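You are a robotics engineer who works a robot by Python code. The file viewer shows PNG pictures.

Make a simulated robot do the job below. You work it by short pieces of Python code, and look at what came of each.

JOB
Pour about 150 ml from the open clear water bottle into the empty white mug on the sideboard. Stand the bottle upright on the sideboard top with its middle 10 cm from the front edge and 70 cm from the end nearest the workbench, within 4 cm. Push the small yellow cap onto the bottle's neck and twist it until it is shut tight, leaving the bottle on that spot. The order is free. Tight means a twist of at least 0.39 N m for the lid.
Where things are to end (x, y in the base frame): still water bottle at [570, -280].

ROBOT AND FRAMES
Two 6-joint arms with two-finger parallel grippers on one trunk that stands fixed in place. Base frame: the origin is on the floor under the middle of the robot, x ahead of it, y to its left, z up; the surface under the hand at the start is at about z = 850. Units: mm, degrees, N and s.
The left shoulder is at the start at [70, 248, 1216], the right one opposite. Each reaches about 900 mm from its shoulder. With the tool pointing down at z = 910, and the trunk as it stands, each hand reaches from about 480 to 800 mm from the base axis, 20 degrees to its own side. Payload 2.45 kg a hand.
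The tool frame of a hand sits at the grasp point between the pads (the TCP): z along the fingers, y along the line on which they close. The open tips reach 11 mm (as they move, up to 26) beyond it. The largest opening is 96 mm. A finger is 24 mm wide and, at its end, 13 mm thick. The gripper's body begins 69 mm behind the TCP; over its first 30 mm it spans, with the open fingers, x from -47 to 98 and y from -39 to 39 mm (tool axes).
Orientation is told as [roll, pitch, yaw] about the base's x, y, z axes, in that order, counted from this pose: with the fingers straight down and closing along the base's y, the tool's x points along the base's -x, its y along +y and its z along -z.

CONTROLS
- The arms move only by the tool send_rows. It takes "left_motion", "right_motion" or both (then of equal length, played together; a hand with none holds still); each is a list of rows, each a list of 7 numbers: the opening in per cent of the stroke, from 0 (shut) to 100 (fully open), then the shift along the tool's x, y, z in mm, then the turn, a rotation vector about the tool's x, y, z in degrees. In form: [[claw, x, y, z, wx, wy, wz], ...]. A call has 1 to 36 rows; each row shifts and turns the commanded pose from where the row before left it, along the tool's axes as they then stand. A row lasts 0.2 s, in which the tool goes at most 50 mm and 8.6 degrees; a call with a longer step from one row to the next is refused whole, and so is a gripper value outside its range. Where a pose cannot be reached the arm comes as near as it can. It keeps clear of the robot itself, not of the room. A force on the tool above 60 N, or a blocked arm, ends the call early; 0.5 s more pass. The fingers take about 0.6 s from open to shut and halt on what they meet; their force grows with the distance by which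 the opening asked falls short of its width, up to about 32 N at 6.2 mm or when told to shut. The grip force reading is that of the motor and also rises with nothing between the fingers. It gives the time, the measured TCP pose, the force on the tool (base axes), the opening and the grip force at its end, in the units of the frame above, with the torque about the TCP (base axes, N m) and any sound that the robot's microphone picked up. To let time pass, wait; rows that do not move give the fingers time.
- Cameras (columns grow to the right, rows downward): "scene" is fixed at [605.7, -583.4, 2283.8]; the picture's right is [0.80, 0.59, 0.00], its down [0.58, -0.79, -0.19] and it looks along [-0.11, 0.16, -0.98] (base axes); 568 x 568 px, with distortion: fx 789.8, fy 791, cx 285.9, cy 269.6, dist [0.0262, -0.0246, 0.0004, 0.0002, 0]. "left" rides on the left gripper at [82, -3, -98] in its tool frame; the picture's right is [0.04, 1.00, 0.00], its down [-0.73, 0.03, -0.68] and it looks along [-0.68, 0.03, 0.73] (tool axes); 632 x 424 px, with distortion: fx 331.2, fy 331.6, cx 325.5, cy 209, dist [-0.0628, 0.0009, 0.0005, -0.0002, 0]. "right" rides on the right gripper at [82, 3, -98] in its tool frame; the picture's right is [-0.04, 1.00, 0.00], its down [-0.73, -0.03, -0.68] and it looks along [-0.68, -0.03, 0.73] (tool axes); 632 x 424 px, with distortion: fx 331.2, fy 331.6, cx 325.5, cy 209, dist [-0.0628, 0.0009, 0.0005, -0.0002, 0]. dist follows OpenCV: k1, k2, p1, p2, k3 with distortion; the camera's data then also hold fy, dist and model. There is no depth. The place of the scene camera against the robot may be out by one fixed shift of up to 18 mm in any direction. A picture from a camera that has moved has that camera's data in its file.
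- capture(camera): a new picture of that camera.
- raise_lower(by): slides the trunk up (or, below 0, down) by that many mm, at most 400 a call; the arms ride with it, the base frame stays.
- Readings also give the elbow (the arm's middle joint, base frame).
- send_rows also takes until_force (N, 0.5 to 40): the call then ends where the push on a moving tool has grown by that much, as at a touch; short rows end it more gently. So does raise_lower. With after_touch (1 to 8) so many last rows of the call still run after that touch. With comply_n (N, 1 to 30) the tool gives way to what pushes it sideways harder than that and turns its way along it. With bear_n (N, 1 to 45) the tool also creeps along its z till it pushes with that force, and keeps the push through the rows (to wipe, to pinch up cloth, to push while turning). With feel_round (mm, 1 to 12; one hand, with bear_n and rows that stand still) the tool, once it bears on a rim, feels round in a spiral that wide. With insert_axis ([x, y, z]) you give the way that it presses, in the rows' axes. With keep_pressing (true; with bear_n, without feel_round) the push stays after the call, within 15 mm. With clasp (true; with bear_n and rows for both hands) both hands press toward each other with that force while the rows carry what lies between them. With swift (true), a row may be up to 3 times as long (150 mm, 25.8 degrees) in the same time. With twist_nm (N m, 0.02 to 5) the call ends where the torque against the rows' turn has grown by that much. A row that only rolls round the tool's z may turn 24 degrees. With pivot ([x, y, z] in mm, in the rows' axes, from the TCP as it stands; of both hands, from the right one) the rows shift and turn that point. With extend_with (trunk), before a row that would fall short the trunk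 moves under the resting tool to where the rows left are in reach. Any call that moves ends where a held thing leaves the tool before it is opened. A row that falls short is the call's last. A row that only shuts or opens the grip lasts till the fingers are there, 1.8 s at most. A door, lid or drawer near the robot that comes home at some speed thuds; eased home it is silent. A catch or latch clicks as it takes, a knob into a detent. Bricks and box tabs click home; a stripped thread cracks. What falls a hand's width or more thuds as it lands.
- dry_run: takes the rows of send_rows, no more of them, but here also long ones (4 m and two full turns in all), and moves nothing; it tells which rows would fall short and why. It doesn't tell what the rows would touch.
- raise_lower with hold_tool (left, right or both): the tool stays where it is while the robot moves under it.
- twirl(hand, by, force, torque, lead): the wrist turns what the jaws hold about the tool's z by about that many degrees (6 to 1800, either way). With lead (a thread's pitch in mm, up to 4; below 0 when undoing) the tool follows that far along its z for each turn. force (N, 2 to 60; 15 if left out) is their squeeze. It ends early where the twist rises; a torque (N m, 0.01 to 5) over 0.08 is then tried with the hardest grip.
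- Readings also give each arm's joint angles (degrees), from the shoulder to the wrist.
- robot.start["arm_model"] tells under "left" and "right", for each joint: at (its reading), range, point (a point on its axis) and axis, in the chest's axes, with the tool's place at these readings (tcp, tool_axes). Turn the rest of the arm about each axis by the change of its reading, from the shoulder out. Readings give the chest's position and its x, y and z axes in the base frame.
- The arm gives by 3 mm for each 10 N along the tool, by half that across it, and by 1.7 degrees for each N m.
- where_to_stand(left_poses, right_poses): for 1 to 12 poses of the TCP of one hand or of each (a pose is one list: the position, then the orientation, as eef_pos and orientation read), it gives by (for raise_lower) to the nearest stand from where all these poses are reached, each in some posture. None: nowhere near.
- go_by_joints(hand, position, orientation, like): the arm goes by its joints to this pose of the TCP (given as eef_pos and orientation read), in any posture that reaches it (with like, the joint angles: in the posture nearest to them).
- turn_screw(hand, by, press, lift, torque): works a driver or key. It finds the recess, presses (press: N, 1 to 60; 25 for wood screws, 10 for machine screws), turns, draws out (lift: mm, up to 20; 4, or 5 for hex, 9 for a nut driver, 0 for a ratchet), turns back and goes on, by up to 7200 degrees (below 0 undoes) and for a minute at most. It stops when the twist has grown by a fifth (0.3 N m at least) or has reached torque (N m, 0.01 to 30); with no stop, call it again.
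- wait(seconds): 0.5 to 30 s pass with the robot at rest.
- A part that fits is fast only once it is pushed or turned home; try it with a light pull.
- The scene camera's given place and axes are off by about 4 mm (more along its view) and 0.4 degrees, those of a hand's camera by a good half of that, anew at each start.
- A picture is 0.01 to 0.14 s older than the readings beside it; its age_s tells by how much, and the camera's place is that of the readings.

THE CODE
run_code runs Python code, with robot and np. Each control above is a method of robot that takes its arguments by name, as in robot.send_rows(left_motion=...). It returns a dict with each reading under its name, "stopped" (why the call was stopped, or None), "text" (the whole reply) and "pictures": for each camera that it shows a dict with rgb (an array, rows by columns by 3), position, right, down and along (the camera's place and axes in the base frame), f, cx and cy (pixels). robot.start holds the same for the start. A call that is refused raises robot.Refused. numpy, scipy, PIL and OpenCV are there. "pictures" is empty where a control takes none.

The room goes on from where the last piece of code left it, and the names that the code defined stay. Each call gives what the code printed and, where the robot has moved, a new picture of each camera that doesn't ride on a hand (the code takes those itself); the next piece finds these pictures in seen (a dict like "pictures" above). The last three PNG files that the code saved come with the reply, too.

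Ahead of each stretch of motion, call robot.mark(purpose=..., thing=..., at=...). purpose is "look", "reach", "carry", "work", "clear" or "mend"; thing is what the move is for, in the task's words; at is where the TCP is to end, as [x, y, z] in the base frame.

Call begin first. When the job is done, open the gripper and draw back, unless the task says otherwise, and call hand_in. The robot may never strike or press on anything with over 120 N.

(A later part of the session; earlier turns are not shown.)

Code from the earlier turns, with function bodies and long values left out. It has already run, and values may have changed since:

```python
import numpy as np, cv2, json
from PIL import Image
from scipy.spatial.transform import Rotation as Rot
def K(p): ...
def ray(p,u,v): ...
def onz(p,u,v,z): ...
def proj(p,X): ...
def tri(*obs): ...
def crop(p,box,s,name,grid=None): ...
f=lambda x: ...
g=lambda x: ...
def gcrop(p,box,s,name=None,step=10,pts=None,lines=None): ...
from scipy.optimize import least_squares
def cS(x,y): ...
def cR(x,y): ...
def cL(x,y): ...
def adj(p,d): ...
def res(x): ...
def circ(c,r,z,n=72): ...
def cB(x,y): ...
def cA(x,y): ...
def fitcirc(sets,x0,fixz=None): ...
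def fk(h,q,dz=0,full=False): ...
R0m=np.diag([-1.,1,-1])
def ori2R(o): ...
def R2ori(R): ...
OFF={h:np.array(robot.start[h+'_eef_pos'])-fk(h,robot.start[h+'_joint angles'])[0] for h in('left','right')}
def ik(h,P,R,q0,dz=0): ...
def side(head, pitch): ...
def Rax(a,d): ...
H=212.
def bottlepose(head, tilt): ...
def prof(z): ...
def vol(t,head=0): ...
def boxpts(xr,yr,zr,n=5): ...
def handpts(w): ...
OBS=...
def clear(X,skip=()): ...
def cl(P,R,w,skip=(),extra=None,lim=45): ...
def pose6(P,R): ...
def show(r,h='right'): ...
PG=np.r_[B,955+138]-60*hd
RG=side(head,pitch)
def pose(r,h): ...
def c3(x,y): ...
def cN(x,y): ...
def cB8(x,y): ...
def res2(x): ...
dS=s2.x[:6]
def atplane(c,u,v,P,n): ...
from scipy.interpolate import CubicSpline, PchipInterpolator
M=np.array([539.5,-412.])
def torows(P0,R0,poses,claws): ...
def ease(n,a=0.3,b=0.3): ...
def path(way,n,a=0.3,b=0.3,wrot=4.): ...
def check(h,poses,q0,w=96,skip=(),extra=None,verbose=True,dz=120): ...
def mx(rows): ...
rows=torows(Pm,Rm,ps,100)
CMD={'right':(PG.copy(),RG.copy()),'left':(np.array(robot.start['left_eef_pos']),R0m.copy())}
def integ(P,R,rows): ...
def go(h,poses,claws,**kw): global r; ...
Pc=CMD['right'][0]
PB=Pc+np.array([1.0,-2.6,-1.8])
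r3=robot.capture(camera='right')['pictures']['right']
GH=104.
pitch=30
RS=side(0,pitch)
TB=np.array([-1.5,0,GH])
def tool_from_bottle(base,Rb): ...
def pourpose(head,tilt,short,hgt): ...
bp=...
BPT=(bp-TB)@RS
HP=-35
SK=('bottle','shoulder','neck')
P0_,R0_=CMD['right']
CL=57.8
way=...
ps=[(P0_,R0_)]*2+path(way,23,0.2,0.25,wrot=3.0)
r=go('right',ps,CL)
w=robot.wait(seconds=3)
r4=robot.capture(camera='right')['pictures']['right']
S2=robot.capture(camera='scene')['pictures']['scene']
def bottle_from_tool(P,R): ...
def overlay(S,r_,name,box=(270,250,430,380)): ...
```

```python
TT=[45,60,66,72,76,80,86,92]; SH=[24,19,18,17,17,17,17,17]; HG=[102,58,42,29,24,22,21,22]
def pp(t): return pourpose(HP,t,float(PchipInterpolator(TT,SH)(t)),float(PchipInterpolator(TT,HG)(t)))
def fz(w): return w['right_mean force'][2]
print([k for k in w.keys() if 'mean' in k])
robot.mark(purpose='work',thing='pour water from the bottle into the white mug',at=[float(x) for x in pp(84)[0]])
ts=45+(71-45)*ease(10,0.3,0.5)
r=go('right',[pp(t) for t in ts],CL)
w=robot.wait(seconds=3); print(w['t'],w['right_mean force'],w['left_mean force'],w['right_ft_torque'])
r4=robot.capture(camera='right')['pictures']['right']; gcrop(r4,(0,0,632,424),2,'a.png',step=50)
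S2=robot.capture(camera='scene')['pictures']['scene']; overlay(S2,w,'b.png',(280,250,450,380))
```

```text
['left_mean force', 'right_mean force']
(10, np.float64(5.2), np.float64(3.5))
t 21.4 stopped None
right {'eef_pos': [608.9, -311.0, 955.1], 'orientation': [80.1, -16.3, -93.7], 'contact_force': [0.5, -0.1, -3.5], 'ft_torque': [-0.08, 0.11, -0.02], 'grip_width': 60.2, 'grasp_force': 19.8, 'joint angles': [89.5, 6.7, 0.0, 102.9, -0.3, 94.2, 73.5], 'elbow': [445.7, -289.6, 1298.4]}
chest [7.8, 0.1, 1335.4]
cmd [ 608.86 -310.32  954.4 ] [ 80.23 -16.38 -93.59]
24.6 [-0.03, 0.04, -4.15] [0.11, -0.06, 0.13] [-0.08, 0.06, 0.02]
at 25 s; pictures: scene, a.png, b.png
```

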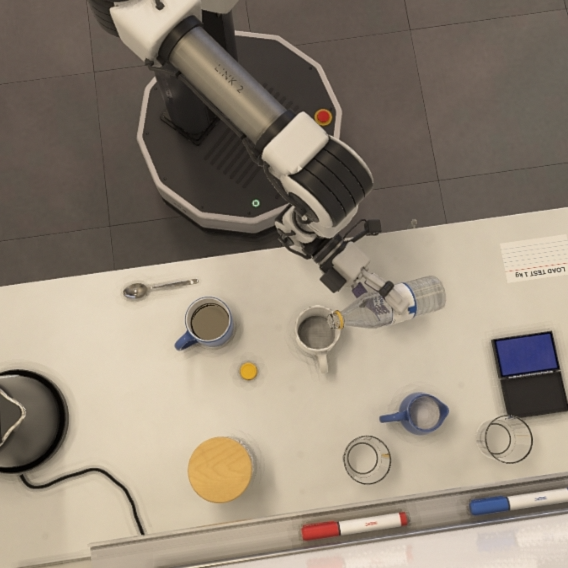

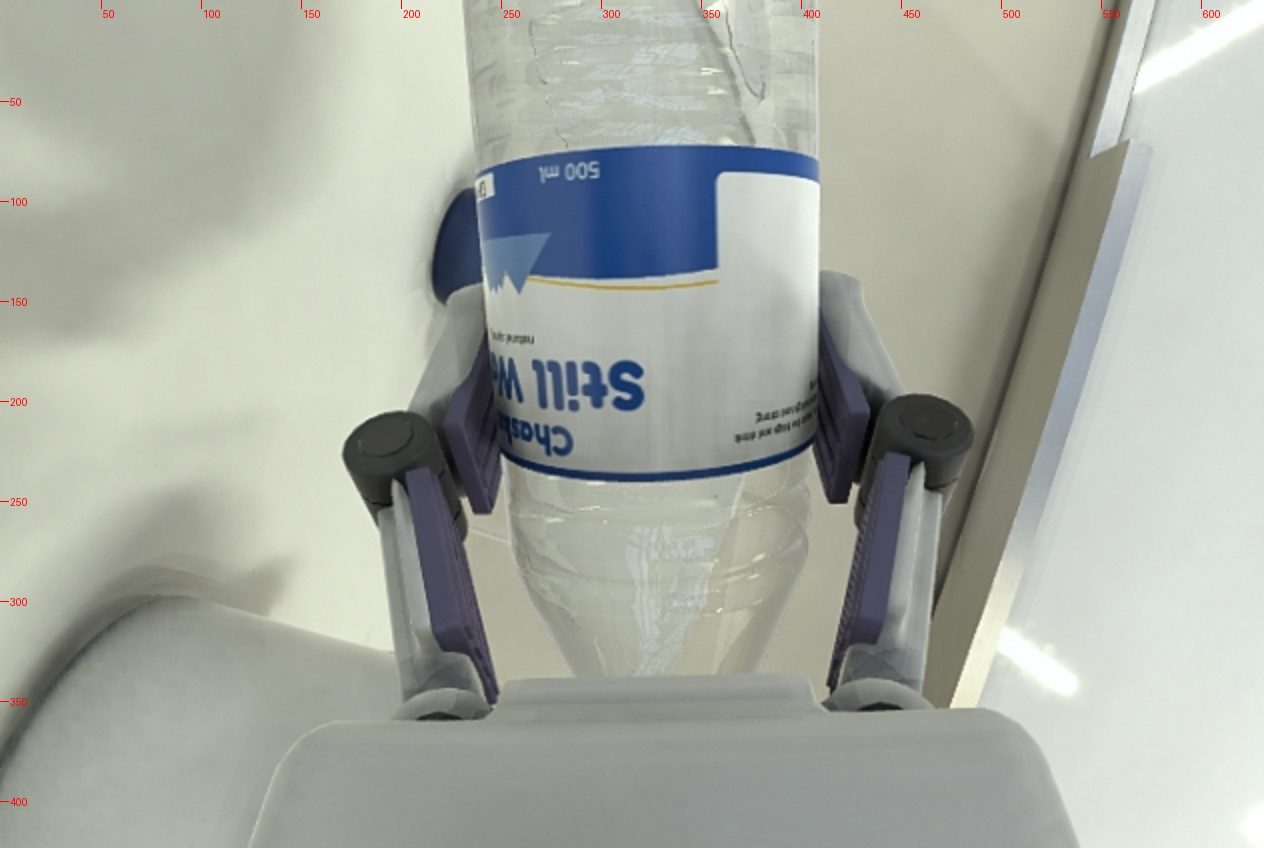

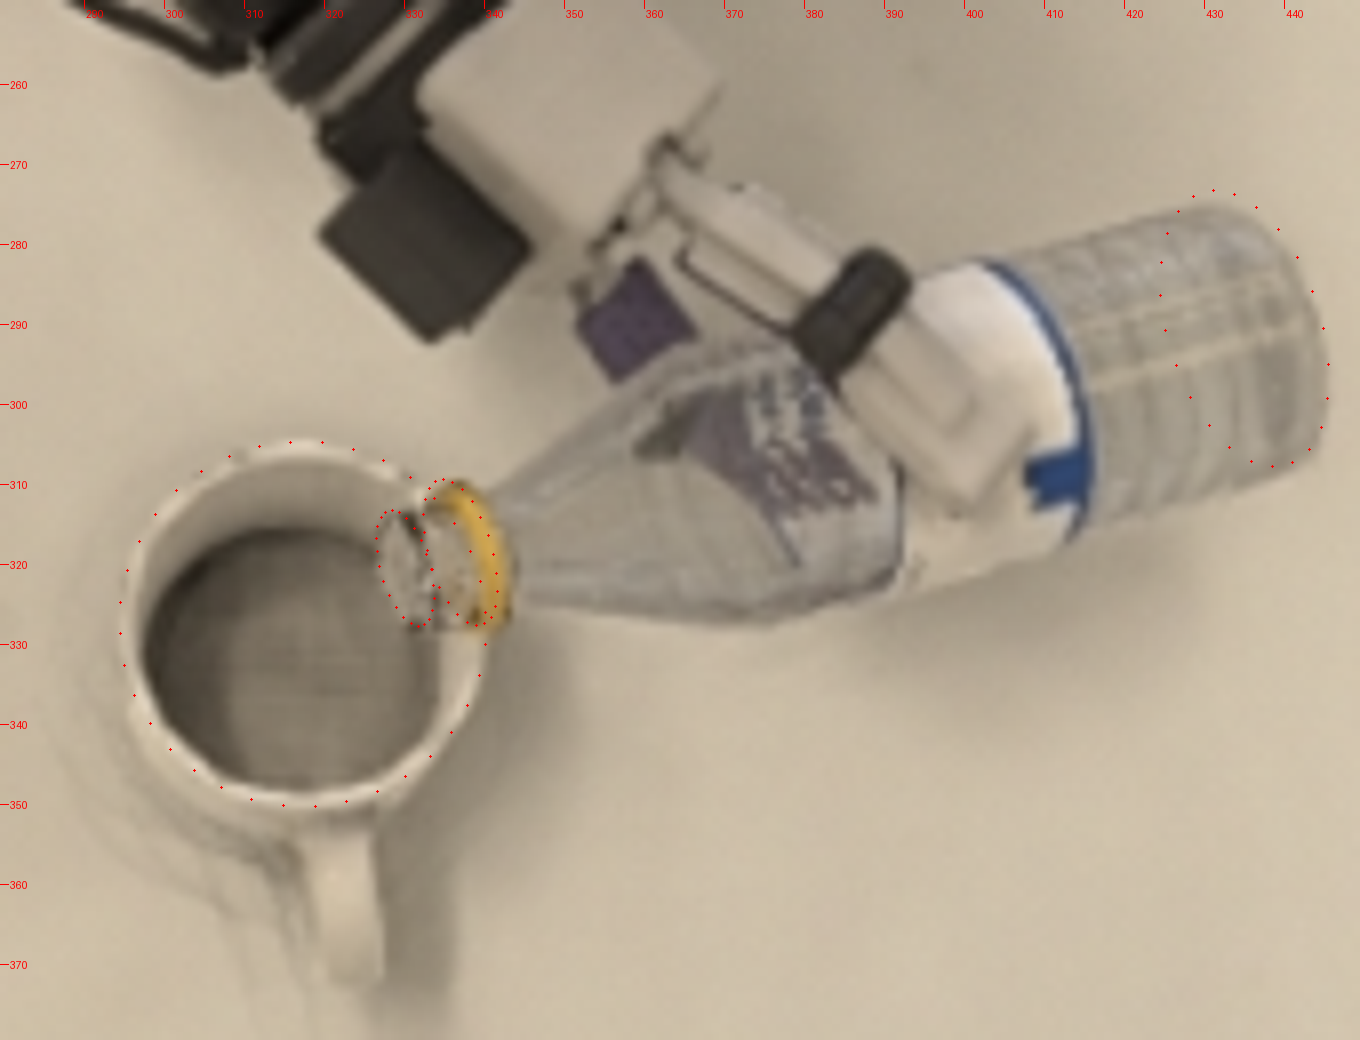

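```python
W0=4.145; LOG=[]
def ml(w): return (W0+fz(w))/9.81*1000
ts=71+(82.5-71)*ease(12,0.2,0.6)
r=go('right',[pp(t) for t in ts],CL)
Sa=robot.capture(camera='scene')['pictures']['scene']; ra=robot.capture(camera='right')['pictures']['right']
for s in(1.5,3):
    w=robot.wait(seconds=s); print(w['t'],w['right_mean force'],round(ml(w)),w['right_ft_torque']); LOG.append((82.5,w['t'],s,ml(w)))
    if ml(w)>150: break
Sb=robot.capture(camera='scene')['pictures']['scene']
gcrop(ra,(0,0,632,424),2,'a.png',step=50); gcrop(Sa,(280,260,450,380),7,'b.png'); gcrop(Sb,(280,260,450,380),7,'c.png')
```

```text
(12, np.float64(1.7), np.float64(1.3))
t 27.4 stopped None
right {'eef_pos': [609.6, -307.4, 966.8], 'orientation': [86.2, -6.5, -94.9], 'contact_force': [0.5, -0.7, -4.4], 'ft_torque': [-0.1, 0.06, -0.02], 'grip_width': 60.2, 'grasp_force': 19.8, 'joint angles': [88.1, 6.6, 0.0, 101.5, -1.3, 100.0, 83.4], 'elbow': [441.4, -293.7, 1292.9]}
chest [7.8, -0.1, 1335.4]
cmd [ 610.34 -308.22  966.7 ] [ 86.23  -6.49 -94.79]
29.8 [-0.06, -0.04, -3.8] 35 [-0.07, 0.05, 0.0]
33.0 [-0.07, 0.04, -3.47] 69 [-0.08, 0.04, 0.01]
at 34 s; pictures: scene, a.png, b.png, c.png
```

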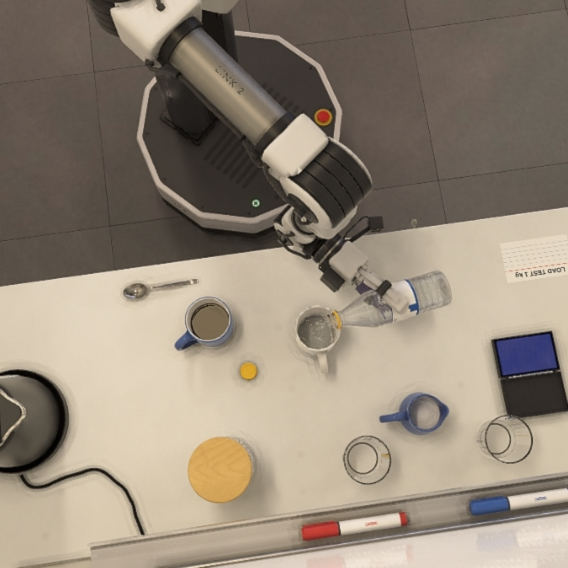

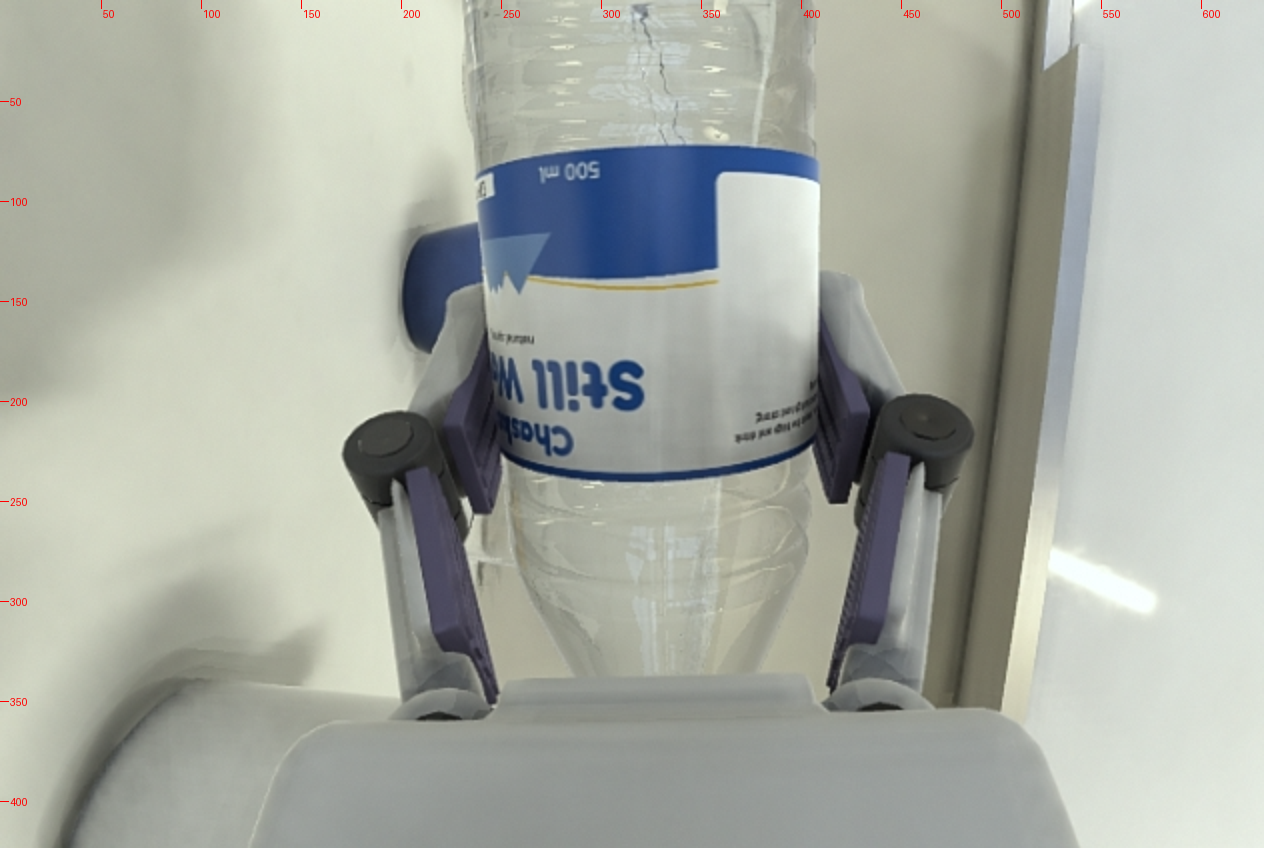

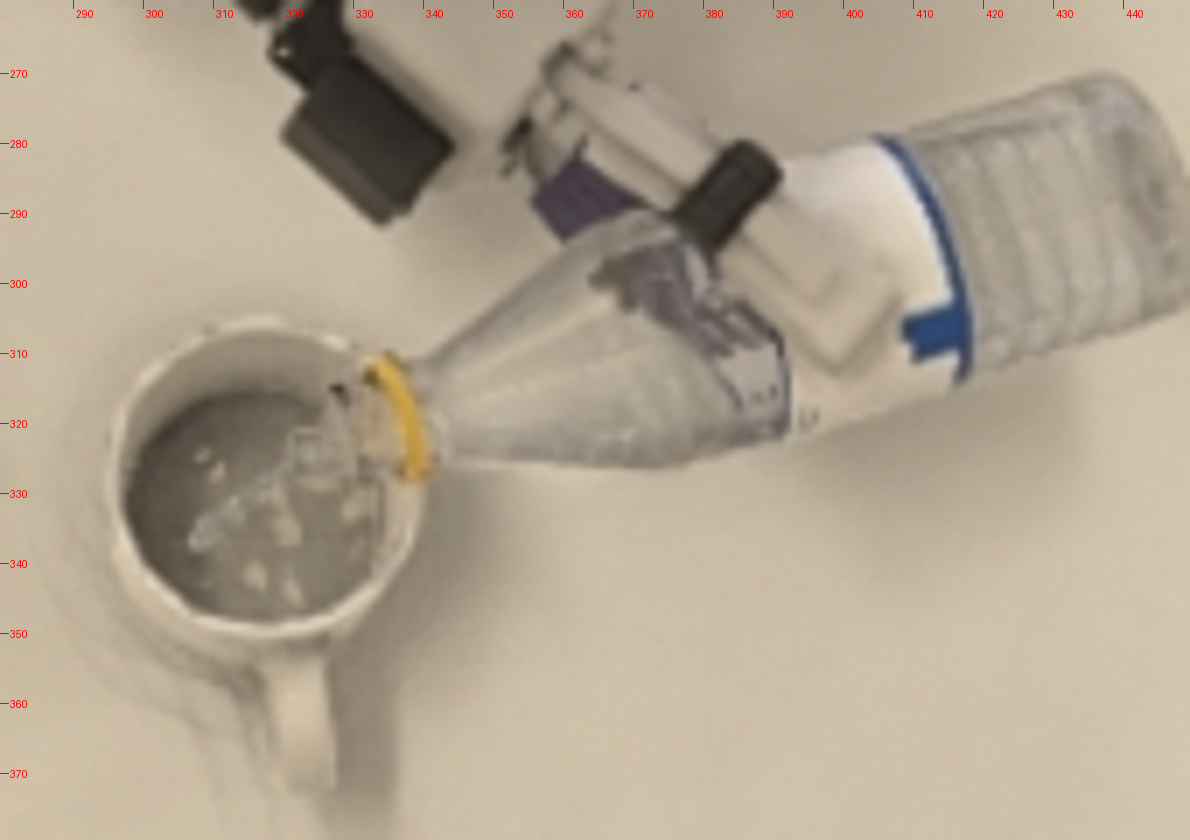

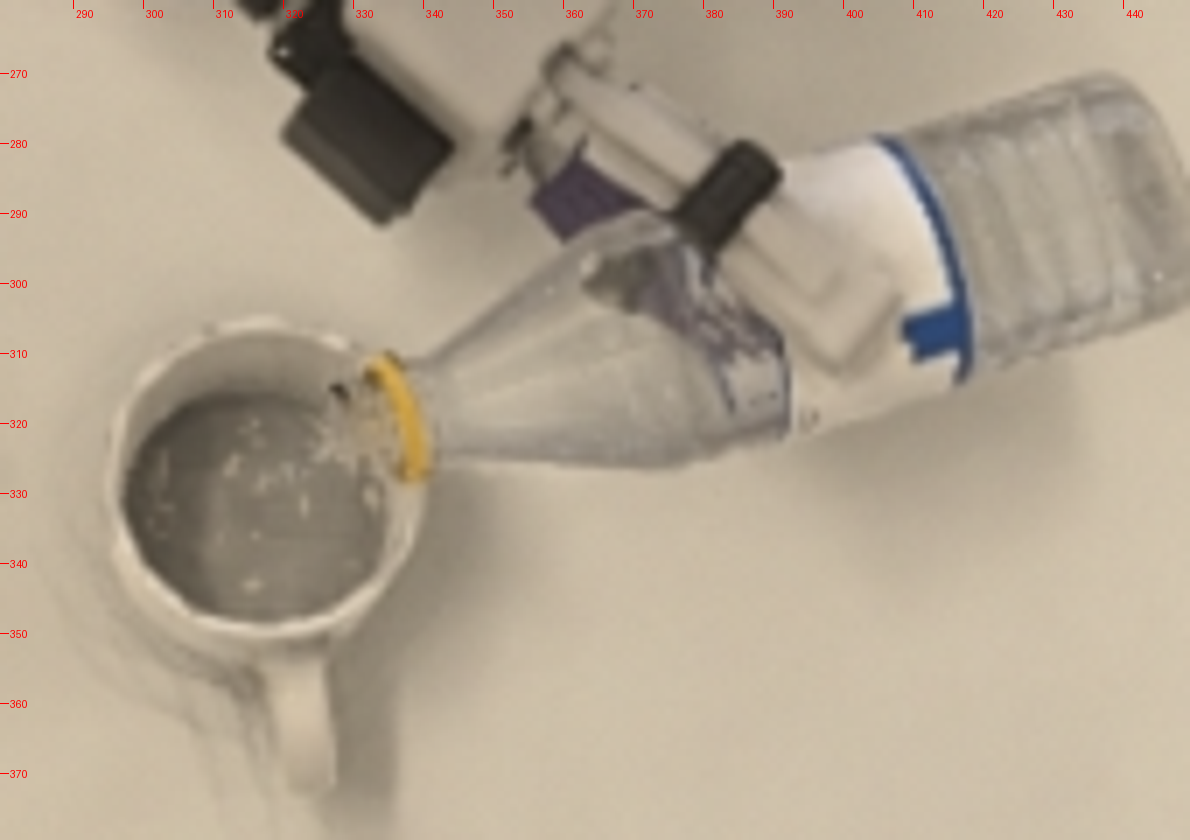

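```python
w=robot.wait(seconds=2.5); print(w['t'],w['right_mean force'],round(ml(w))); LOG.append((82.5,w['t'],2.5,ml(w)))
est=0.5*ml(w)+0.5*85
T2=float(np.clip(82.5+(150-est)/23.,84.3,86.0)); print('T2',T2)
ts=82.5+(T2-82.5)*ease(5,0.3,0.5)
r=go('right',[pp(t) for t in ts],CL); tT2=r['t']
for s in(2,3):
    w=robot.wait(seconds=s); print(w['t'],w['right_mean force'],round(ml(w)),w['right_ft_torque']); LOG.append((T2,w['t'],s,ml(w)))
    if ml(w)>160: break
Sb=robot.capture(camera='scene')['pictures']['scene']; gcrop(Sb,(280,260,450,380),7,'c.png')
```

```text
39.5 [-0.01, 0.11, -3.23] 93
T2 85.14625714665603
(5, np.float64(1.3), np.float64(0.7))
t 41.0 stopped None
right {'eef_pos': [611.7, -308.4, 971.3], 'orientation': [87.5, -4.5, -95.1], 'contact_force': [0.5, -0.8, -3.2], 'ft_torque': [-0.06, 0.06, -0.02], 'grip_width': 60.2, 'grasp_force': 19.5, 'joint angles': [88.1, 6.8, 0.0, 101.5, -1.6, 101.2, 85.5], 'elbow': [445.1, -291.6, 1290.1]}
chest [7.7, 0.1, 1335.4]
cmd [ 610.33 -308.23  971.35] [ 87.57  -4.2  -94.91]
43.2 [0.12, 0.06, -3.07] 110 [-0.07, 0.04, -0.02]
46.4 [-0.23, -0.17, -3.02] 115 [-0.03, 0.04, 0.02]
at 47 s; pictures: scene, c.png
```

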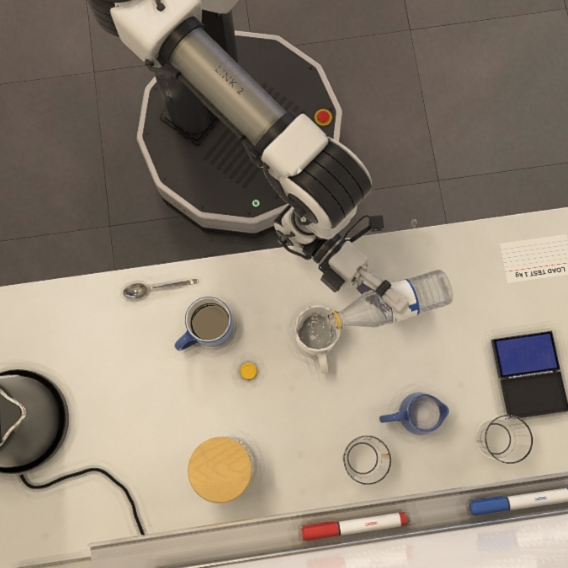

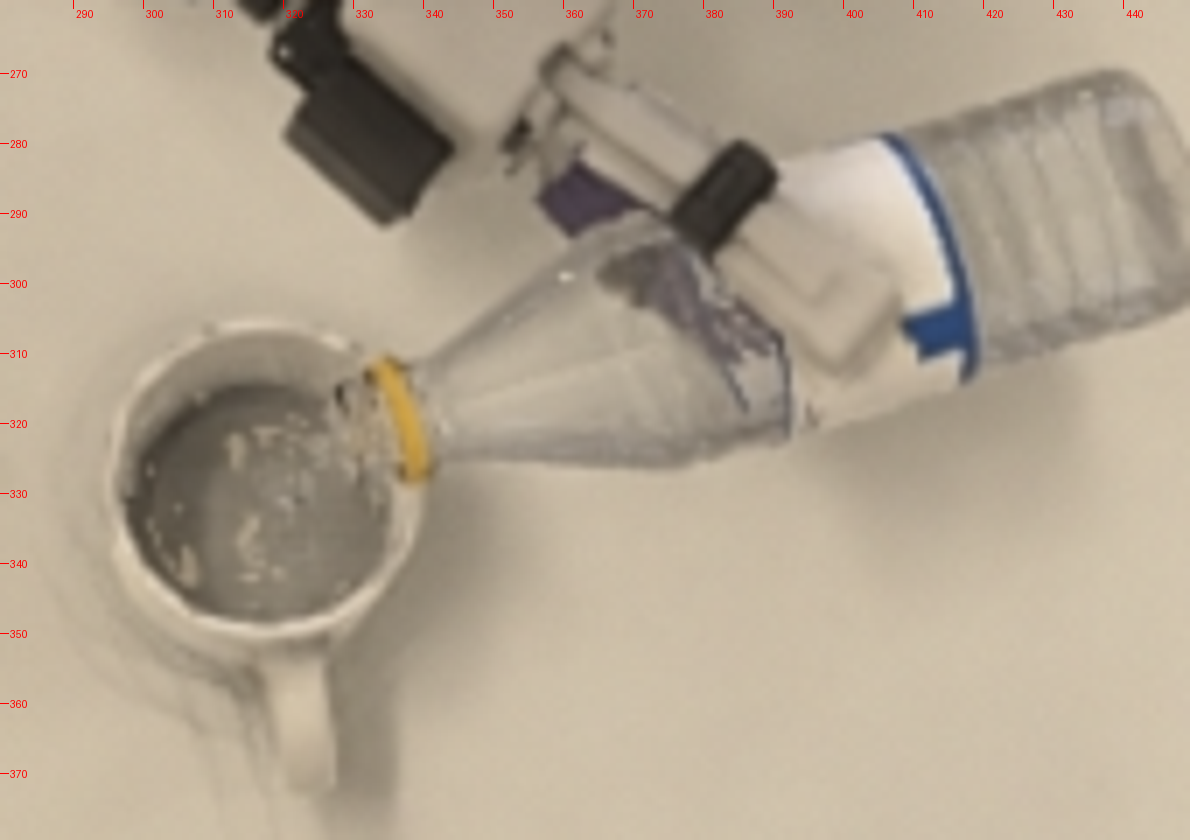

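```python
w=robot.wait(seconds=4); print(w['t'],w['right_mean force'],round(ml(w)),w['right_ft_torque']); LOG.append((T2,w['t'],4,ml(w)))
TG=np.arange(60,92.1,1.); HGd=np.arange(-12,14.1,1.)
VT=np.array([[vol(t,h) for h in HGd] for t in TG])
HIST=[(24.6,71),(24.95,71),(26.0,77.5),(27.4,82.5),(39.85,82.5),(40.95,T2-0.25),(200,T2-0.25)]
def sim(V0,k,hist=None,tend=70,dt=0.1):
    hist=np.array(hist or HIST); tt=np.arange(24.6,tend,dt); th=np.interp(tt,hist[:,0],hist[:,1]); V=V0; out=[]
    for a in th:
        i=int(np.clip(a-60,0,30.999)); fr=np.clip(a-60-i,0,1); row=VT[i]*(1-fr)+VT[i+1]*fr
        h=max(np.interp(V,row,HGd),0); V-=k*h*h*dt; out.append(V0-V)
    return tt,np.array(out)
def fit():
    def rs(x):
        tt,o=sim(x[0],x[1],tend=LOG[-1][1]+0.2)
        return [(o[(tt>t-s)&(tt<=t)].mean()+x[2]-m)/(41/np.sqrt(10*s)) for _,t,s,m in LOG]+[x[2]/5.3,np.log(x[1]/0.3)/0.6,(x[0]-405)/20]
    s=least_squares(rs,[405,0.3,0],bounds=([300,0.02,-50],[500,3,50]),x_scale=[10,0.1,5],diff_step=1e-3); return s
s=fit(); print(s.x,s.fun); tt,o=sim(*s.x[:2]); print([(t,round(np.interp(t,tt,o))) for t in range(28,70,3)])
```

```text
54.4 [-0.03, -0.04, -2.7] 147 [-0.05, 0.06, 0.0]
[414.77   0.25   0.4 ] [ 0.86 -0.55 -0.73 -0.14  1.29 -0.58  0.08 -0.29  0.49]
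[(28, 30), (31, 62), (34, 76), (37, 85), (40, 90), (43, 114), (46, 129), (49, 137), (52, 143), (55, 147), (58, 150), (61, 152), (64, 154), (67, 155)]
at 55 s; pictures: scene
```

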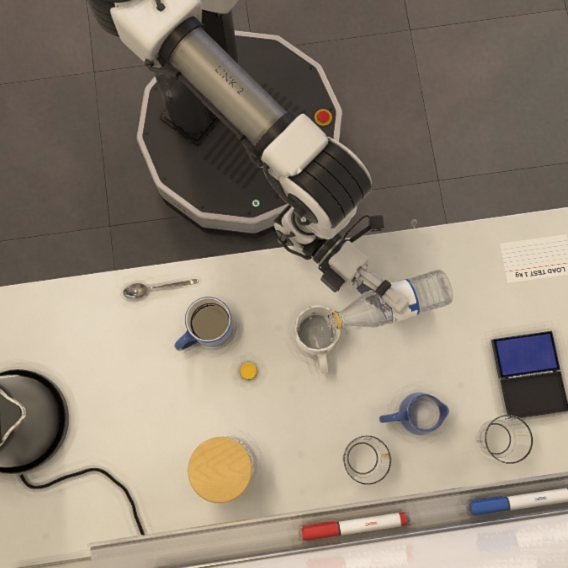

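```python
ts=T2+(71-T2)*ease(6,0.3,0.4)
r=go('right',[pp(t) for t in ts],CL)
w=robot.wait(seconds=5); print(w['t'],w['right_mean force'],round(ml(w)),w['right_ft_torque'])
Sb=robot.capture(camera='scene')['pictures']['scene']; gcrop(Sb,(280,260,450,380),7,'c.png')
r5=robot.capture(camera='right')['pictures']['right']; gcrop(r5,(0,0,632,424),2,'a.png',step=50)
```

```text
(6, np.float64(4.9), np.float64(3.1))
t 59.5 stopped None
right {'eef_pos': [609.6, -309.9, 954.7], 'orientation': [80.0, -16.5, -93.6], 'contact_force': [-0.6, 0.7, -2.5], 'ft_torque': [-0.07, 0.09, 0.01], 'grip_width': 60.2, 'grasp_force': 19.2, 'joint angles': [89.6, 6.6, 0.0, 102.8, -0.1, 93.9, 73.3], 'elbow': [441.9, -290.1, 1300.9]}
chest [7.6, 0.1, 1335.4]
cmd [ 608.86 -310.32  954.4 ] [ 80.23 -16.38 -93.59]
64.7 [0.01, 0.04, -2.66] 151 [-0.09, 0.04, -0.01]
at 65 s; pictures: scene, c.png, a.png
```

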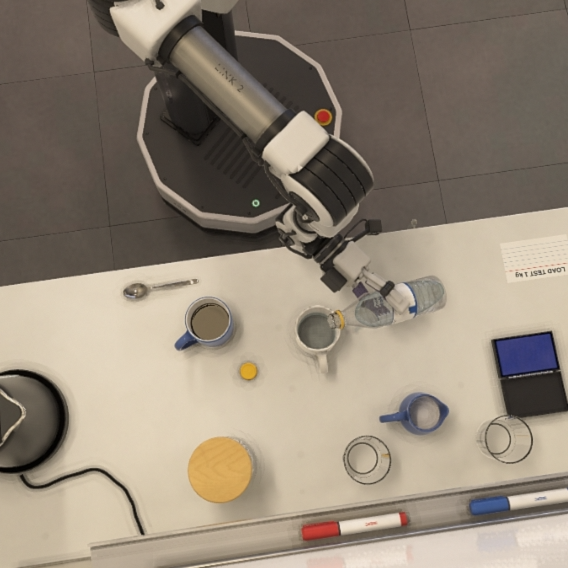

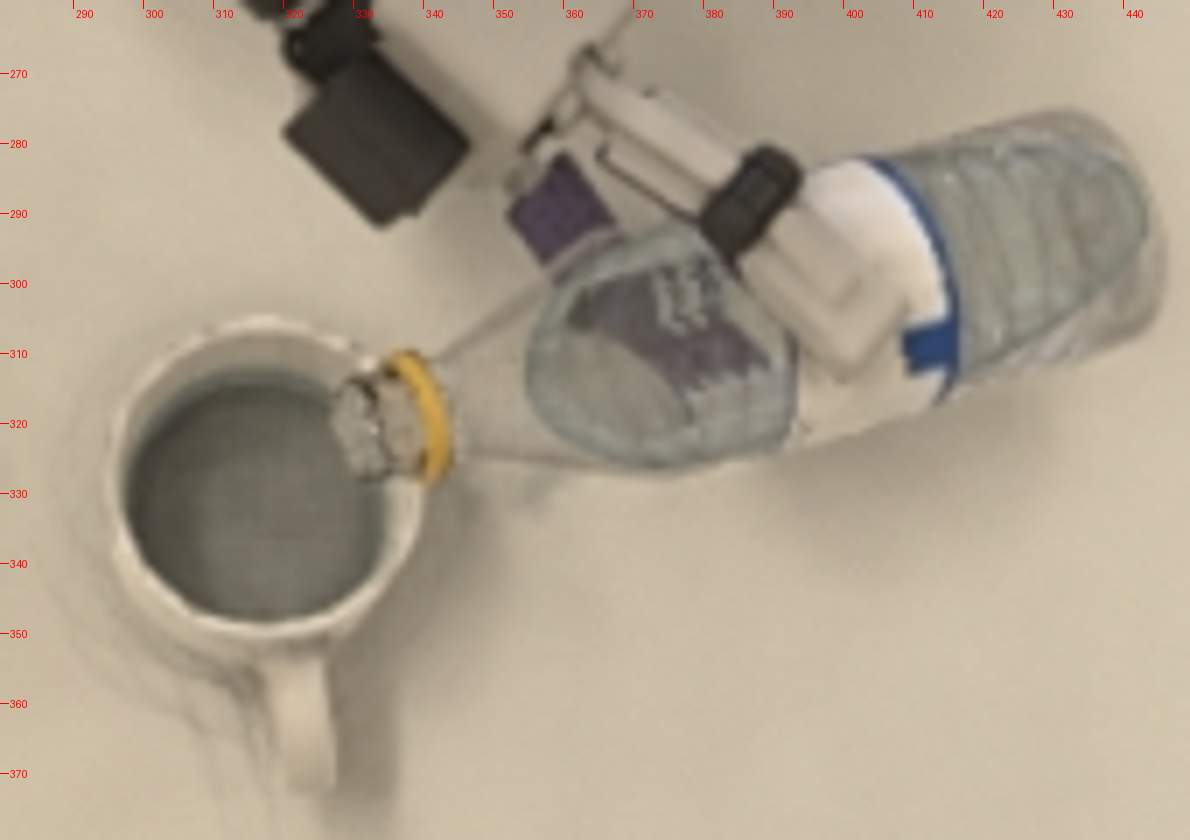

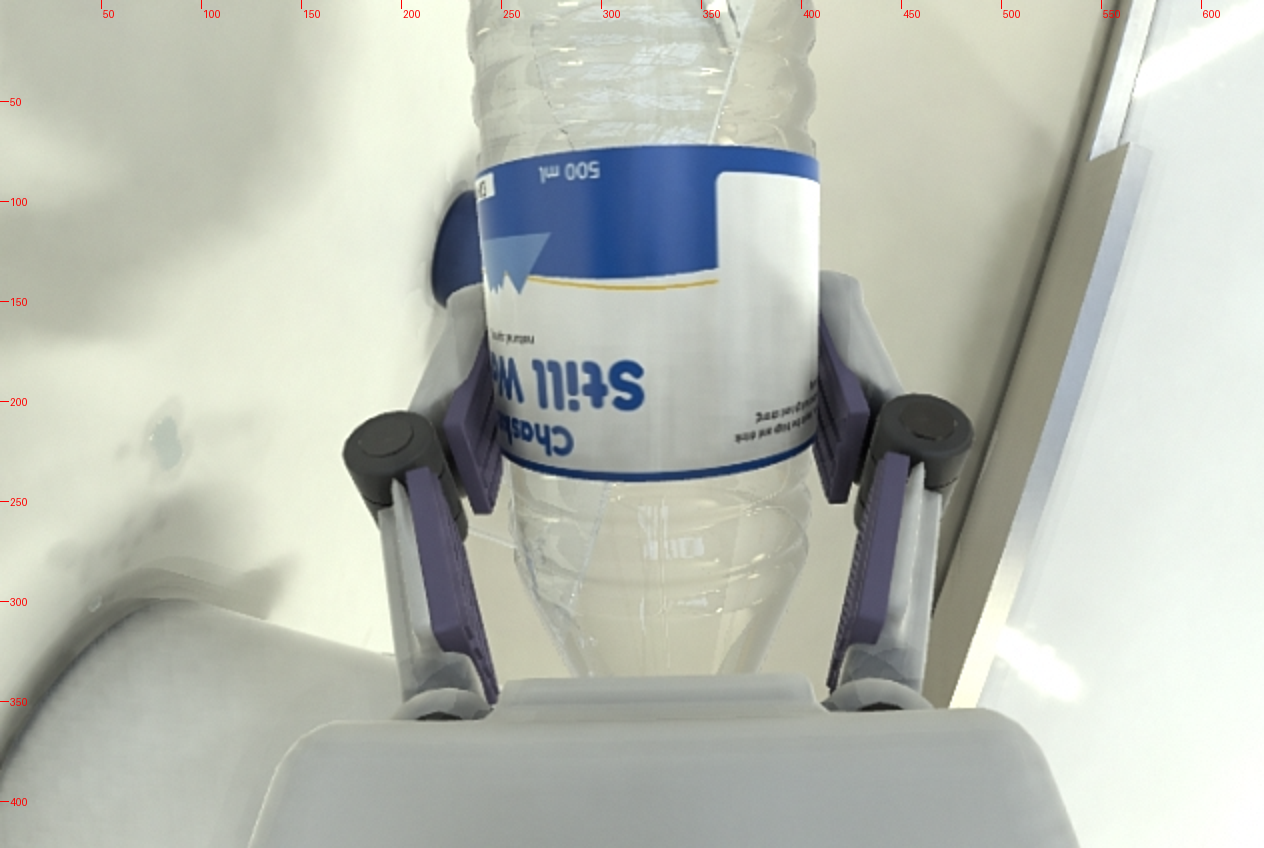

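```python
a=gcrop(r4,(0,160,180,330),4,step=20); b=gcrop(r5,(0,160,180,330),4,step=20)
d=(r5['rgb'].astype(float)-r4['rgb'].astype(float))[160:330,0:180]; d=np.clip(128+4*(cv2.GaussianBlur(d,(0,0),0.8)-np.median(d,axis=(0,1))),0,255).astype(np.uint8)
im=Image.new('RGB',(2160,680)); im.paste(a,(0,0)); im.paste(b,(720,0)); im.paste(Image.fromarray(d).resize((720,680),Image.BICUBIC),(1440,0)); im.save('a.png')
for uv in[(74,218),(90,220),(82,208),(83,233),(65,266),(47,300),(30,275)]: print(uv,onz(r5,*uv,849))
```

```text
(74, 218) [ 593.22 -354.62  849.  ]
(90, 220) [ 600.16 -364.5   849.  ]
(82, 208) [ 599.11 -354.07  849.  ]
(83, 233) [ 593.65 -366.95  849.  ]
(65, 266) [ 577.68 -372.55  849.  ]
(47, 300) [ 562.28 -377.98  849.  ]
(30, 275) [ 563.9  -357.57  849.  ]
at 65 s; pictures: none, as the robot has not moved
```

```python
im.resize((1440,453),Image.LANCZOS).save('wet.png')
```

```text
at 65 s; pictures: wet.png
```

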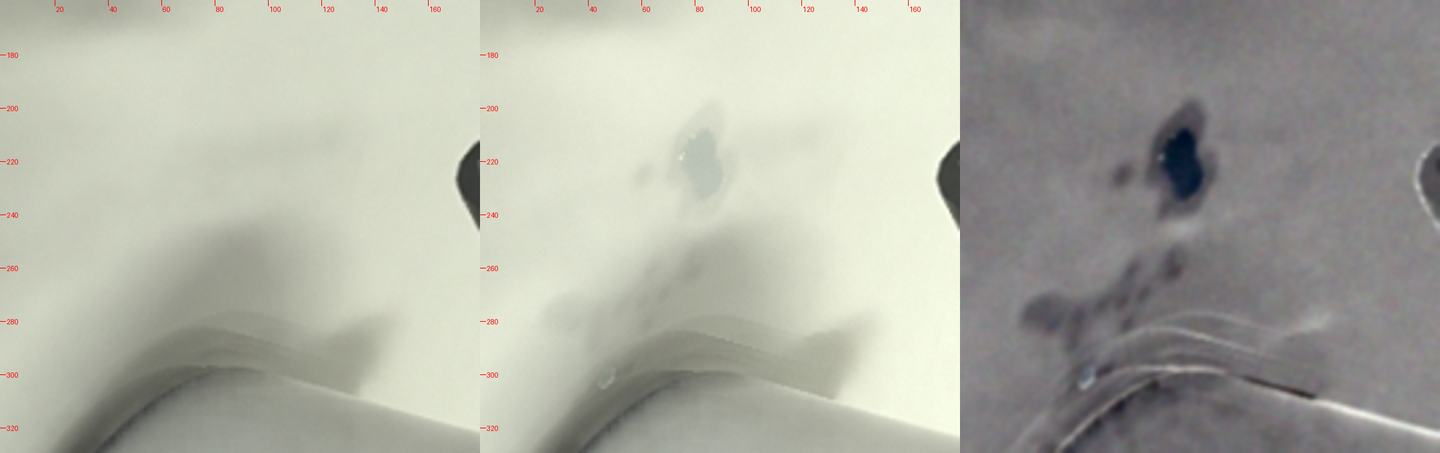

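```python
C=np.array([700,-130.])
OBS['ink']=(870,-215,70,868)
def bp_(P,head,tilt): return np.array(P,float),bottlepose(head,tilt)@RS
PC,RC=tool_from_bottle(np.r_[C,849.],bottlepose(0,0))
way=[CMD['right'],bp_((618,-296,976),-33,55),bp_((655,-222,994),-18,26),bp_((692,-145,980),-3,3),(PC+[0,0,7],RC)]
ps=path(way,20,0.2,0.3,wrot=3.0)
check('right',ps,r['right_joint angles'],w=62,skip=SK,extra=BPT); print(mx(torows(*CMD['right'],ps,58)))
```

```text
[ 610. -309.  957.] [ 90.   7.   0. 104.  -0.  93.  72.] dq 1 err 0.0 {'white': 15, 'table': 42}
[ 611. -307.  962.] [ 92.   6.   0. 105.   1.  91.  69.] dq 3 err 0.0 {'white': 20, 'table': 42}
[ 614. -303.  969.] [ 95.   5.   0. 107.   2.  88.  64.] dq 4 err 0.0 {'white': 31, 'table': 43}
[ 618. -297.  976.] [ 97.   4.   0. 108.   4.  85.  59.] dq 5 err 0.0 {'white': 44, 'table': 43}
[ 622. -289.  980.] [ 98.   3.   0. 108.   5.  82.  55.] dq 5 err 0.0 {'table': 42}
[ 627. -279.  984.] [100.   1.   0. 109.   6.  78.  50.] dq 4 err 0.0 {'table': 41}
[ 633. -268.  987.] [102.  -1.   0. 108.   7.  75.  46.] dq 4 err 0.0 {'table': 40}
[ 639. -255.  990.] [103.  -2.   0. 108.   8.  71.  42.] dq 4 err 0.0 {'table': 40}
[ 645. -242.  993.] [104.  -4.   0. 107.   8.  68.  38.] dq 4 err 0.0 {'table': 39}
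[ 651. -229.  994.] [105.  -6.   0. 106.   9.  65.  34.] dq 4 err 0.0 {'table': 38}
[ 657. -217.  994.] [105.  -8.   0. 105.  10.  63.  30.] dq 4 err 0.0 {'table': 37}
[ 664. -204.  993.] [105.  -9.   0. 103.  11.  60.  25.] dq 4 err 0.0 {'table': 35}
[ 670. -191.  992.] [105. -11.   0. 102.  12.  58.  21.] dq 5 err 0.0 {'table': 34}
[ 677. -177.  989.] [105. -13.   0. 100.  14.  56.  16.] dq 5 err 0.0 {'table': 31}
[ 683. -164.  986.] [104. -14.   0.  98.  15.  54.  11.] dq 5 err 0.0 {'table': 29}
[ 688. -153.  983.] [104. -15.   0.  96.  16.  52.   7.] dq 4 err 0.0 {'table': 26}
[ 693. -143.  979.] [103. -16.   0.  94.  17.  50.   4.] dq 3 err 0.0 {'table': 23}
[ 696. -137.  971.] [102. -17.   0.  92.  17.  50.   2.] dq 2 err 0.0 {'table': 16}
[ 698. -132.  964.] [101. -17.   0.  90.  17.  50.   0.] dq 2 err 0.0 {'table': 9}
[ 698. -130.  960.] [100. -17.   0.  90.  17.  50.  -0.] dq 1 err 0.0 {'table': 6}
(20, np.float64(15.1), np.float64(5.4))
at 65 s; pictures: none, as the robot has not moved
```

```python
robot.mark(purpose='carry',thing='water bottle, to where the other hand can hold it for capping',at=[float(x) for x in PC])
r=go('right',ps,CL)
if r['stopped'] is None:
    ps=[(PC+[0,0,z],RC) for z in(5,3,1.5,0,-1,-2,-3,-4)]
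    r=go('right',ps,CL,until_force=3.0); print(r['text'])
r6=robot.capture(camera='right')['pictures']['right']; gcrop(r6,(0,0,632,424),2,'a.png',step=50)
```

```text
(20, np.float64(15.1), np.float64(5.4))
t 69.9 stopped None
right {'eef_pos': [698.7, -129.5, 960.5], 'orientation': [-0.1, -59.9, -0.1], 'contact_force': [0.1, -0.2, -2.4], 'ft_torque': [-0.03, -0.01, 0.01], 'grip_width': 60.2, 'grasp_force': 19.8, 'joint angles': [100.0, -16.9, 0.0, 89.7, 17.1, 50.0, -0.2], 'elbow': [427.5, -138.4, 1366.8]}
chest [6.8, 1.2, 1335.1]
cmd [ 698.5 -130.   960. ] [ -0. -60.   0.]
(8, np.float64(2.0), np.float64(0.0))
t 71.6 stopped stopped in row 6 (right hand): the force on the tool changed by as much as was asked; the commanded pose now lies on the row's line, as far along as the tool got
right {'eef_pos': [698.8, -129.7, 954.2], 'orientation': [-0.1, -60.0, 0.1], 'contact_force': [-0.8, 0.7, -2.2], 'ft_torque': [-0.03, -0.01, 0.02], 'grip_width': 60.2, 'grasp_force': 19.5, 'joint angles': [99.0, -16.7, 0.0, 88.8, 17.1, 50.1, -0.5], 'elbow': [432.8, -139.7, 1361.7]}
chest [7.0, 1.1, 1335.1]
cmd [ 698.8 -129.7  954.2] [ -0.1 -60.    0.1]
t: 71.6
left_eef_pos: [680.8, 249.6, 1187.3]
left_orientation: [0.1, 0.2, 0.0]
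left_contact_force: [0.2, -0.1, 0.9]
left_ft_torque: [0.01, 0.0, -0.01]
left_grip_width: 95.9
left_grasp_force: 0.0
left_joint angles: [126.3, 0.0, 0.0, 67.7, 0.0, -58.5, 0.0]
left_elbow: [390.6, 246.7, 1532.9]
right_eef_pos: [698.8, -129.7, 954.2]
right_orientation: [-0.1, -60.0, 0.1]
right_contact_force: [-0.8, 0.7, -2.2]
right_ft_torque: [-0.03, -0.01, 0.02]
right_grip_width: 60.2
right_grasp_force: 19.5
right_joint angles: [99.0, -16.7, 0.0, 88.8, 17.1, 50.1, -0.5]
right_elbow: [432.8, -139.7, 1361.7]
right joints allow a turn about the tool's z of: [170.0, -170.0]
trunk travel left (down, up): [-820.0, 20.0]
chest position: [7.0, 1.1, 1335.1]
chest axes: [[1.0, 0.0, -0.0053], [0.0, 1.0, -0.0005], [0.0053, 0.0005, 1.0]]
stopped in row 6 (right hand): the force on the tool changed by as much as was asked; the commanded pose now lies on the row's line, as far along as the tool got
at 72 s; pictures: scene, a.png
```

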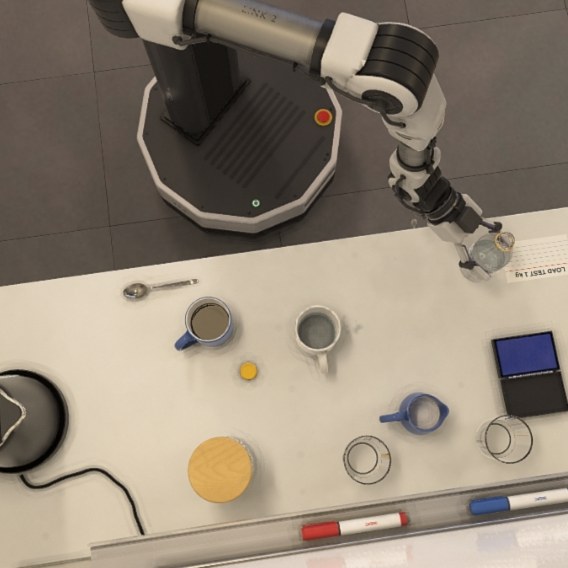

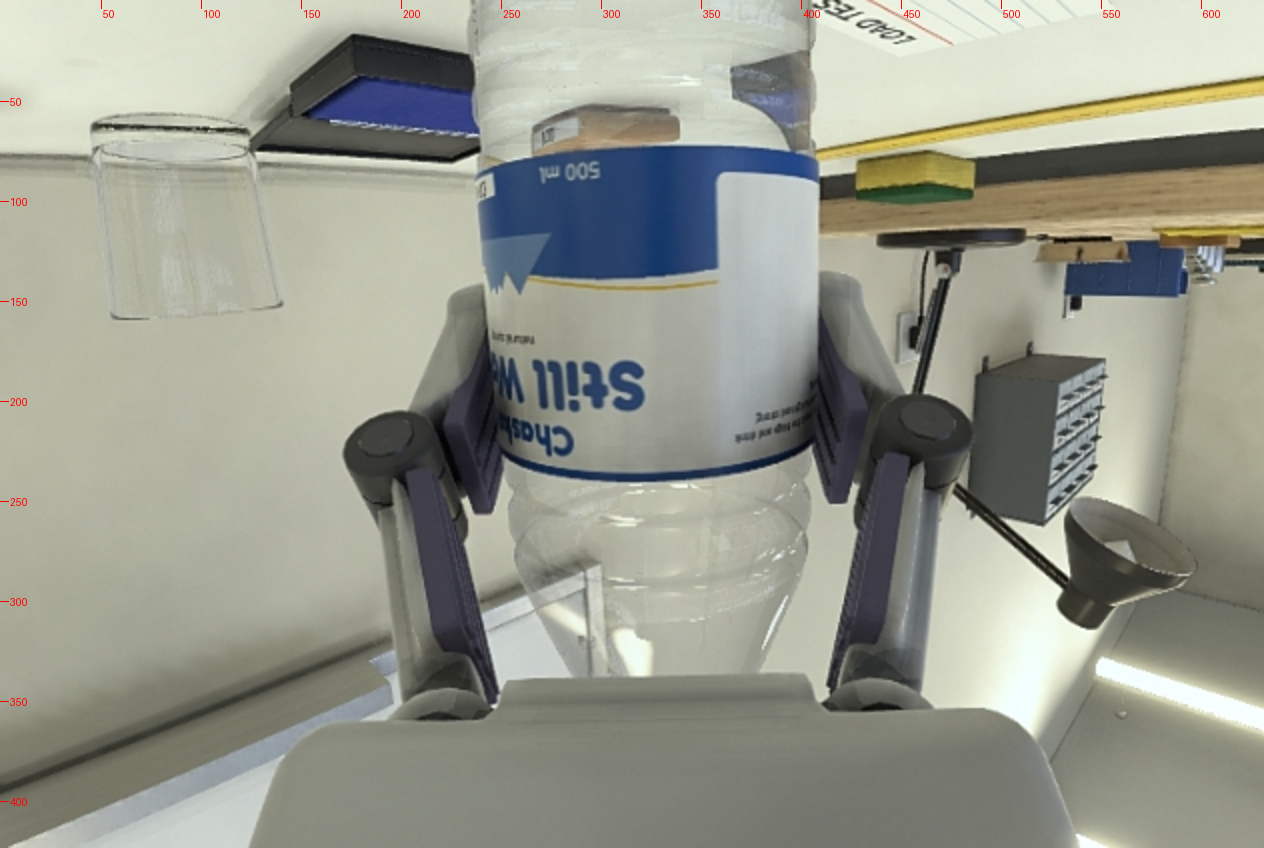

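```python
Pq,Rq=pose(r,'right'); baseC,RbC=bottle_from_tool(Pq,Rq); print(baseC)
C=baseC[:2].copy()
OBS.update({'bottle':(*C,32,990),'shoulder':(*C,23,1020),'neck':(*C,17,1062)})
CAP=np.array([482.4,-538.0])
def down(yaw): return ori2R([0,0,yaw])
PW=Pq+[-85,-10,70]
qw,e=ik('right',PW,RC,r['right_joint angles'],120); print(qw,cl(PW,RC,96,lim=100))
for yaw in (75,120,150):
    Pcap=np.r_[CAP,1000.]
    qc,e=ik('right',Pcap,down(yaw),[120,50,0,90,-20,-30,-yaw],120); print('yaw',yaw,qc,e)
    for s in np.linspace(0,1,9):
        q=qw+(qc-qw)*s; P,R=fk('right',q,120); P=P+OFF['right']; print('  ',P,R2ori(R),cl(P,R,96,lim=70))
    print('  grasp',ik('right',np.r_[CAP,876.],down(yaw),qc,120),cl(np.r_[CAP,876.],down(yaw),60))
HL=-62; hl=Rax([0,0,1],HL)@[1,0,0]; RLg=side(HL,20)
PLs=np.r_[C,985.]-95*hl; ql,e=ik('left',PLs,RLg,[100,-15,0,80,-50,60,14],120); print('left',PLs,ql,e)
ql0=np.array(r['left_joint angles'])
for s in np.linspace(0,1,9):
    q=ql0+(ql-ql0)*s; P,R=fk('left',q,120); P=P+OFF['left']; print('  ',P,R2ori(R),cl(P,R,96,lim=70))
print(ik('left',np.r_[C,945.],RLg,ql,120),cl(np.r_[C,945.],RLg,96))
```

```text
[ 700.3  -129.79  850.2 ]
[112.58 -23.     0.   114.23  15.76  60.36  10.68] {'bottle': 61, 'shoulder': 58, 'neck': 63}
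yaw 75 [126.49  48.83   0.    94.06 -53.3  -33.95 -69.53] 0.0001385048204213679
   [ 613.92 -139.99 1024.13] [  0.09 -60.    -0.  ] {'bottle': 60, 'shoulder': 58, 'neck': 63}
   [ 628.4  -174.45 1016.9 ] [ -7.85 -51.02  11.37] {'bottle': 38, 'shoulder': 37, 'neck': 43}
   [ 634.67 -212.98 1013.94] [-11.94 -42.22  20.98] {'bottle': 37, 'shoulder': 43, 'neck': 49}
   [ 632.48 -256.68 1013.64] [-13.82 -33.82  30.13] {'bottle': 68}
   [ 621.45 -305.97 1014.26] [-14.14 -25.85  39.2 ] {}
   [ 601.18 -360.41 1014.18] [-13.04 -18.28  48.23] {'white': 59}
   [ 571.33 -418.72 1012.18] [-10.43 -11.21  57.2 ] {'white': 40, 'whandle': 68}
   [ 531.71 -478.83 1007.52] [-6.14 -4.95 66.12] {'white': 48, 'whandle': 64, 'jar': 61}
   [ 482.4 -538.  1000. ] [ 0. -0. 75.] {'blue': 39, 'bhandle': 61, 'jar': 33}
  grasp (array([103.08,  40.35,   0.  ,  82.49, -26.15, -19.43, -89.76]), np.float64(0.00023136103158382661)) {'blue': 5, 'bhandle': 37, 'jar': 20, 'cap': 14, 'table': 5}
yaw 120 [ 126.5    48.84    0.     94.07  -53.32  -33.95 -114.52] 0.00013867951593270553
   [ 613.92 -139.99 1024.13] [  0.09 -60.    -0.  ] {'bottle': 60, 'shoulder': 58, 'neck': 63}
   [ 628.4  -174.47 1016.91] [-14.54 -49.92  20.04] {'bottle': 38, 'shoulder': 40, 'neck': 46}
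   [ 634.66 -213.   1013.95] [-21.22 -38.99  35.19] {'bottle': 43, 'shoulder': 52, 'neck': 58}
   [ 632.47 -256.71 1013.67] [-23.54 -28.37  48.81] {}
   [ 621.44 -306.01 1014.29] [-22.97 -18.59  62.24] {}
   [ 601.17 -360.45 1014.21] [-20.   -10.12  76.03] {'white': 38}
   [ 571.32 -418.75 1012.2 ] [-14.84  -3.61  90.39] {'white': 37, 'whandle': 66}
   [ 531.7  -478.85 1007.54] [ -7.88   0.05 105.23] {'white': 57, 'whandle': 63, 'blue': 66, 'jar': 63}
   [ 482.4 -538.  1000. ] [  0.  -0. 120.] {'white': 62, 'blue': 44, 'bhandle': 57, 'jar': 30}
  grasp (array([ 103.09,   40.36,    0.  ,   82.5 ,  -26.18,  -19.42, -134.75]), np.float64(0.00023148213083555607)) {'white': 41, 'blue': 3, 'bhandle': 32, 'jar': 6, 'cap': 14, 'table': 5}
yaw 150 [ 126.51   48.85    0.     94.07  -53.33  -33.96 -144.52] 0.00013873535585313772
   [ 613.92 -139.99 1024.13] [  0.09 -60.    -0.  ] {'bottle': 60, 'shoulder': 58, 'neck': 63}
   [ 628.4  -174.47 1016.91] [-18.73 -48.85  25.56] {'bottle': 38, 'shoulder': 42, 'neck': 48}
   [ 634.67 -213.02 1013.96] [-26.48 -35.95  43.84] {'bottle': 48, 'shoulder': 57, 'neck': 63}
   [ 632.48 -256.74 1013.68] [-28.47 -23.42  60.05] {}
   [ 621.45 -306.03 1014.31] [-26.74 -12.25  76.36] {}
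   [ 601.19 -360.47 1014.23] [-22.08  -3.33  93.65] {'white': 32}
   [ 571.34 -418.77 1012.22] [-15.1    2.27 112.12] {'white': 37, 'whandle': 58}
   [ 531.71 -478.86 1007.55] [ -7.05   3.52 131.26] {'white': 53, 'whandle': 62, 'blue': 69, 'jar': 64}
   [ 482.4 -538.  1000. ] [ -0.  -0. 150.] {'white': 55, 'blue': 62, 'jar': 30}
  grasp (array([ 103.09,   40.37,    0.  ,   82.5 ,  -26.18,  -19.42, -164.75]), np.float64(0.0002315420094434334)) {'white': 40, 'blue': 12, 'bhandle': 31, 'jar': 14, 'cap': 14, 'table': 5}
left [655.7  -45.91 985.  ] [ 96.23 -15.04   0.    77.47 -54.11  59.37  16.96] 1.7544948872674915e-05
   [ 677.66  248.4  1187.26] [ 0.  -0.1  0. ] {}
   [ 712.93  250.86 1145.87] [ 6.18 -9.75 -4.56] {}
   [ 744.28  240.3  1111.2 ] [ 11.13 -18.93 -11.95] {}
   [ 768.09  214.58 1081.03] [ 14.89 -27.46 -21.44] {}
   [ 780.07  174.17 1053.77] [ 17.31 -35.48 -32.19] {}
   [ 776.23  122.16 1029.07] [ 18.03 -43.36 -43.24] {}
   [ 753.96   63.75 1007.94] [ 16.53 -51.56 -53.42] {}
   [712.94   5.47 992.45] [ 11.71 -60.45 -61.04] {'bottle': 56, 'shoulder': 65}
   [655.7  -45.91 985.  ] [  0. -70. -62.] {'bottle': 61, 'table': 64}
(array([ 81.91, -19.81,   0.  ,  47.15, -60.23,  45.23,  30.47]), np.float64(0.00014189817065513486)) {'bottle': 16, 'shoulder': 25, 'neck': 31, 'table': 24}
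at 72 s; pictures: none, as the robot has not moved
```

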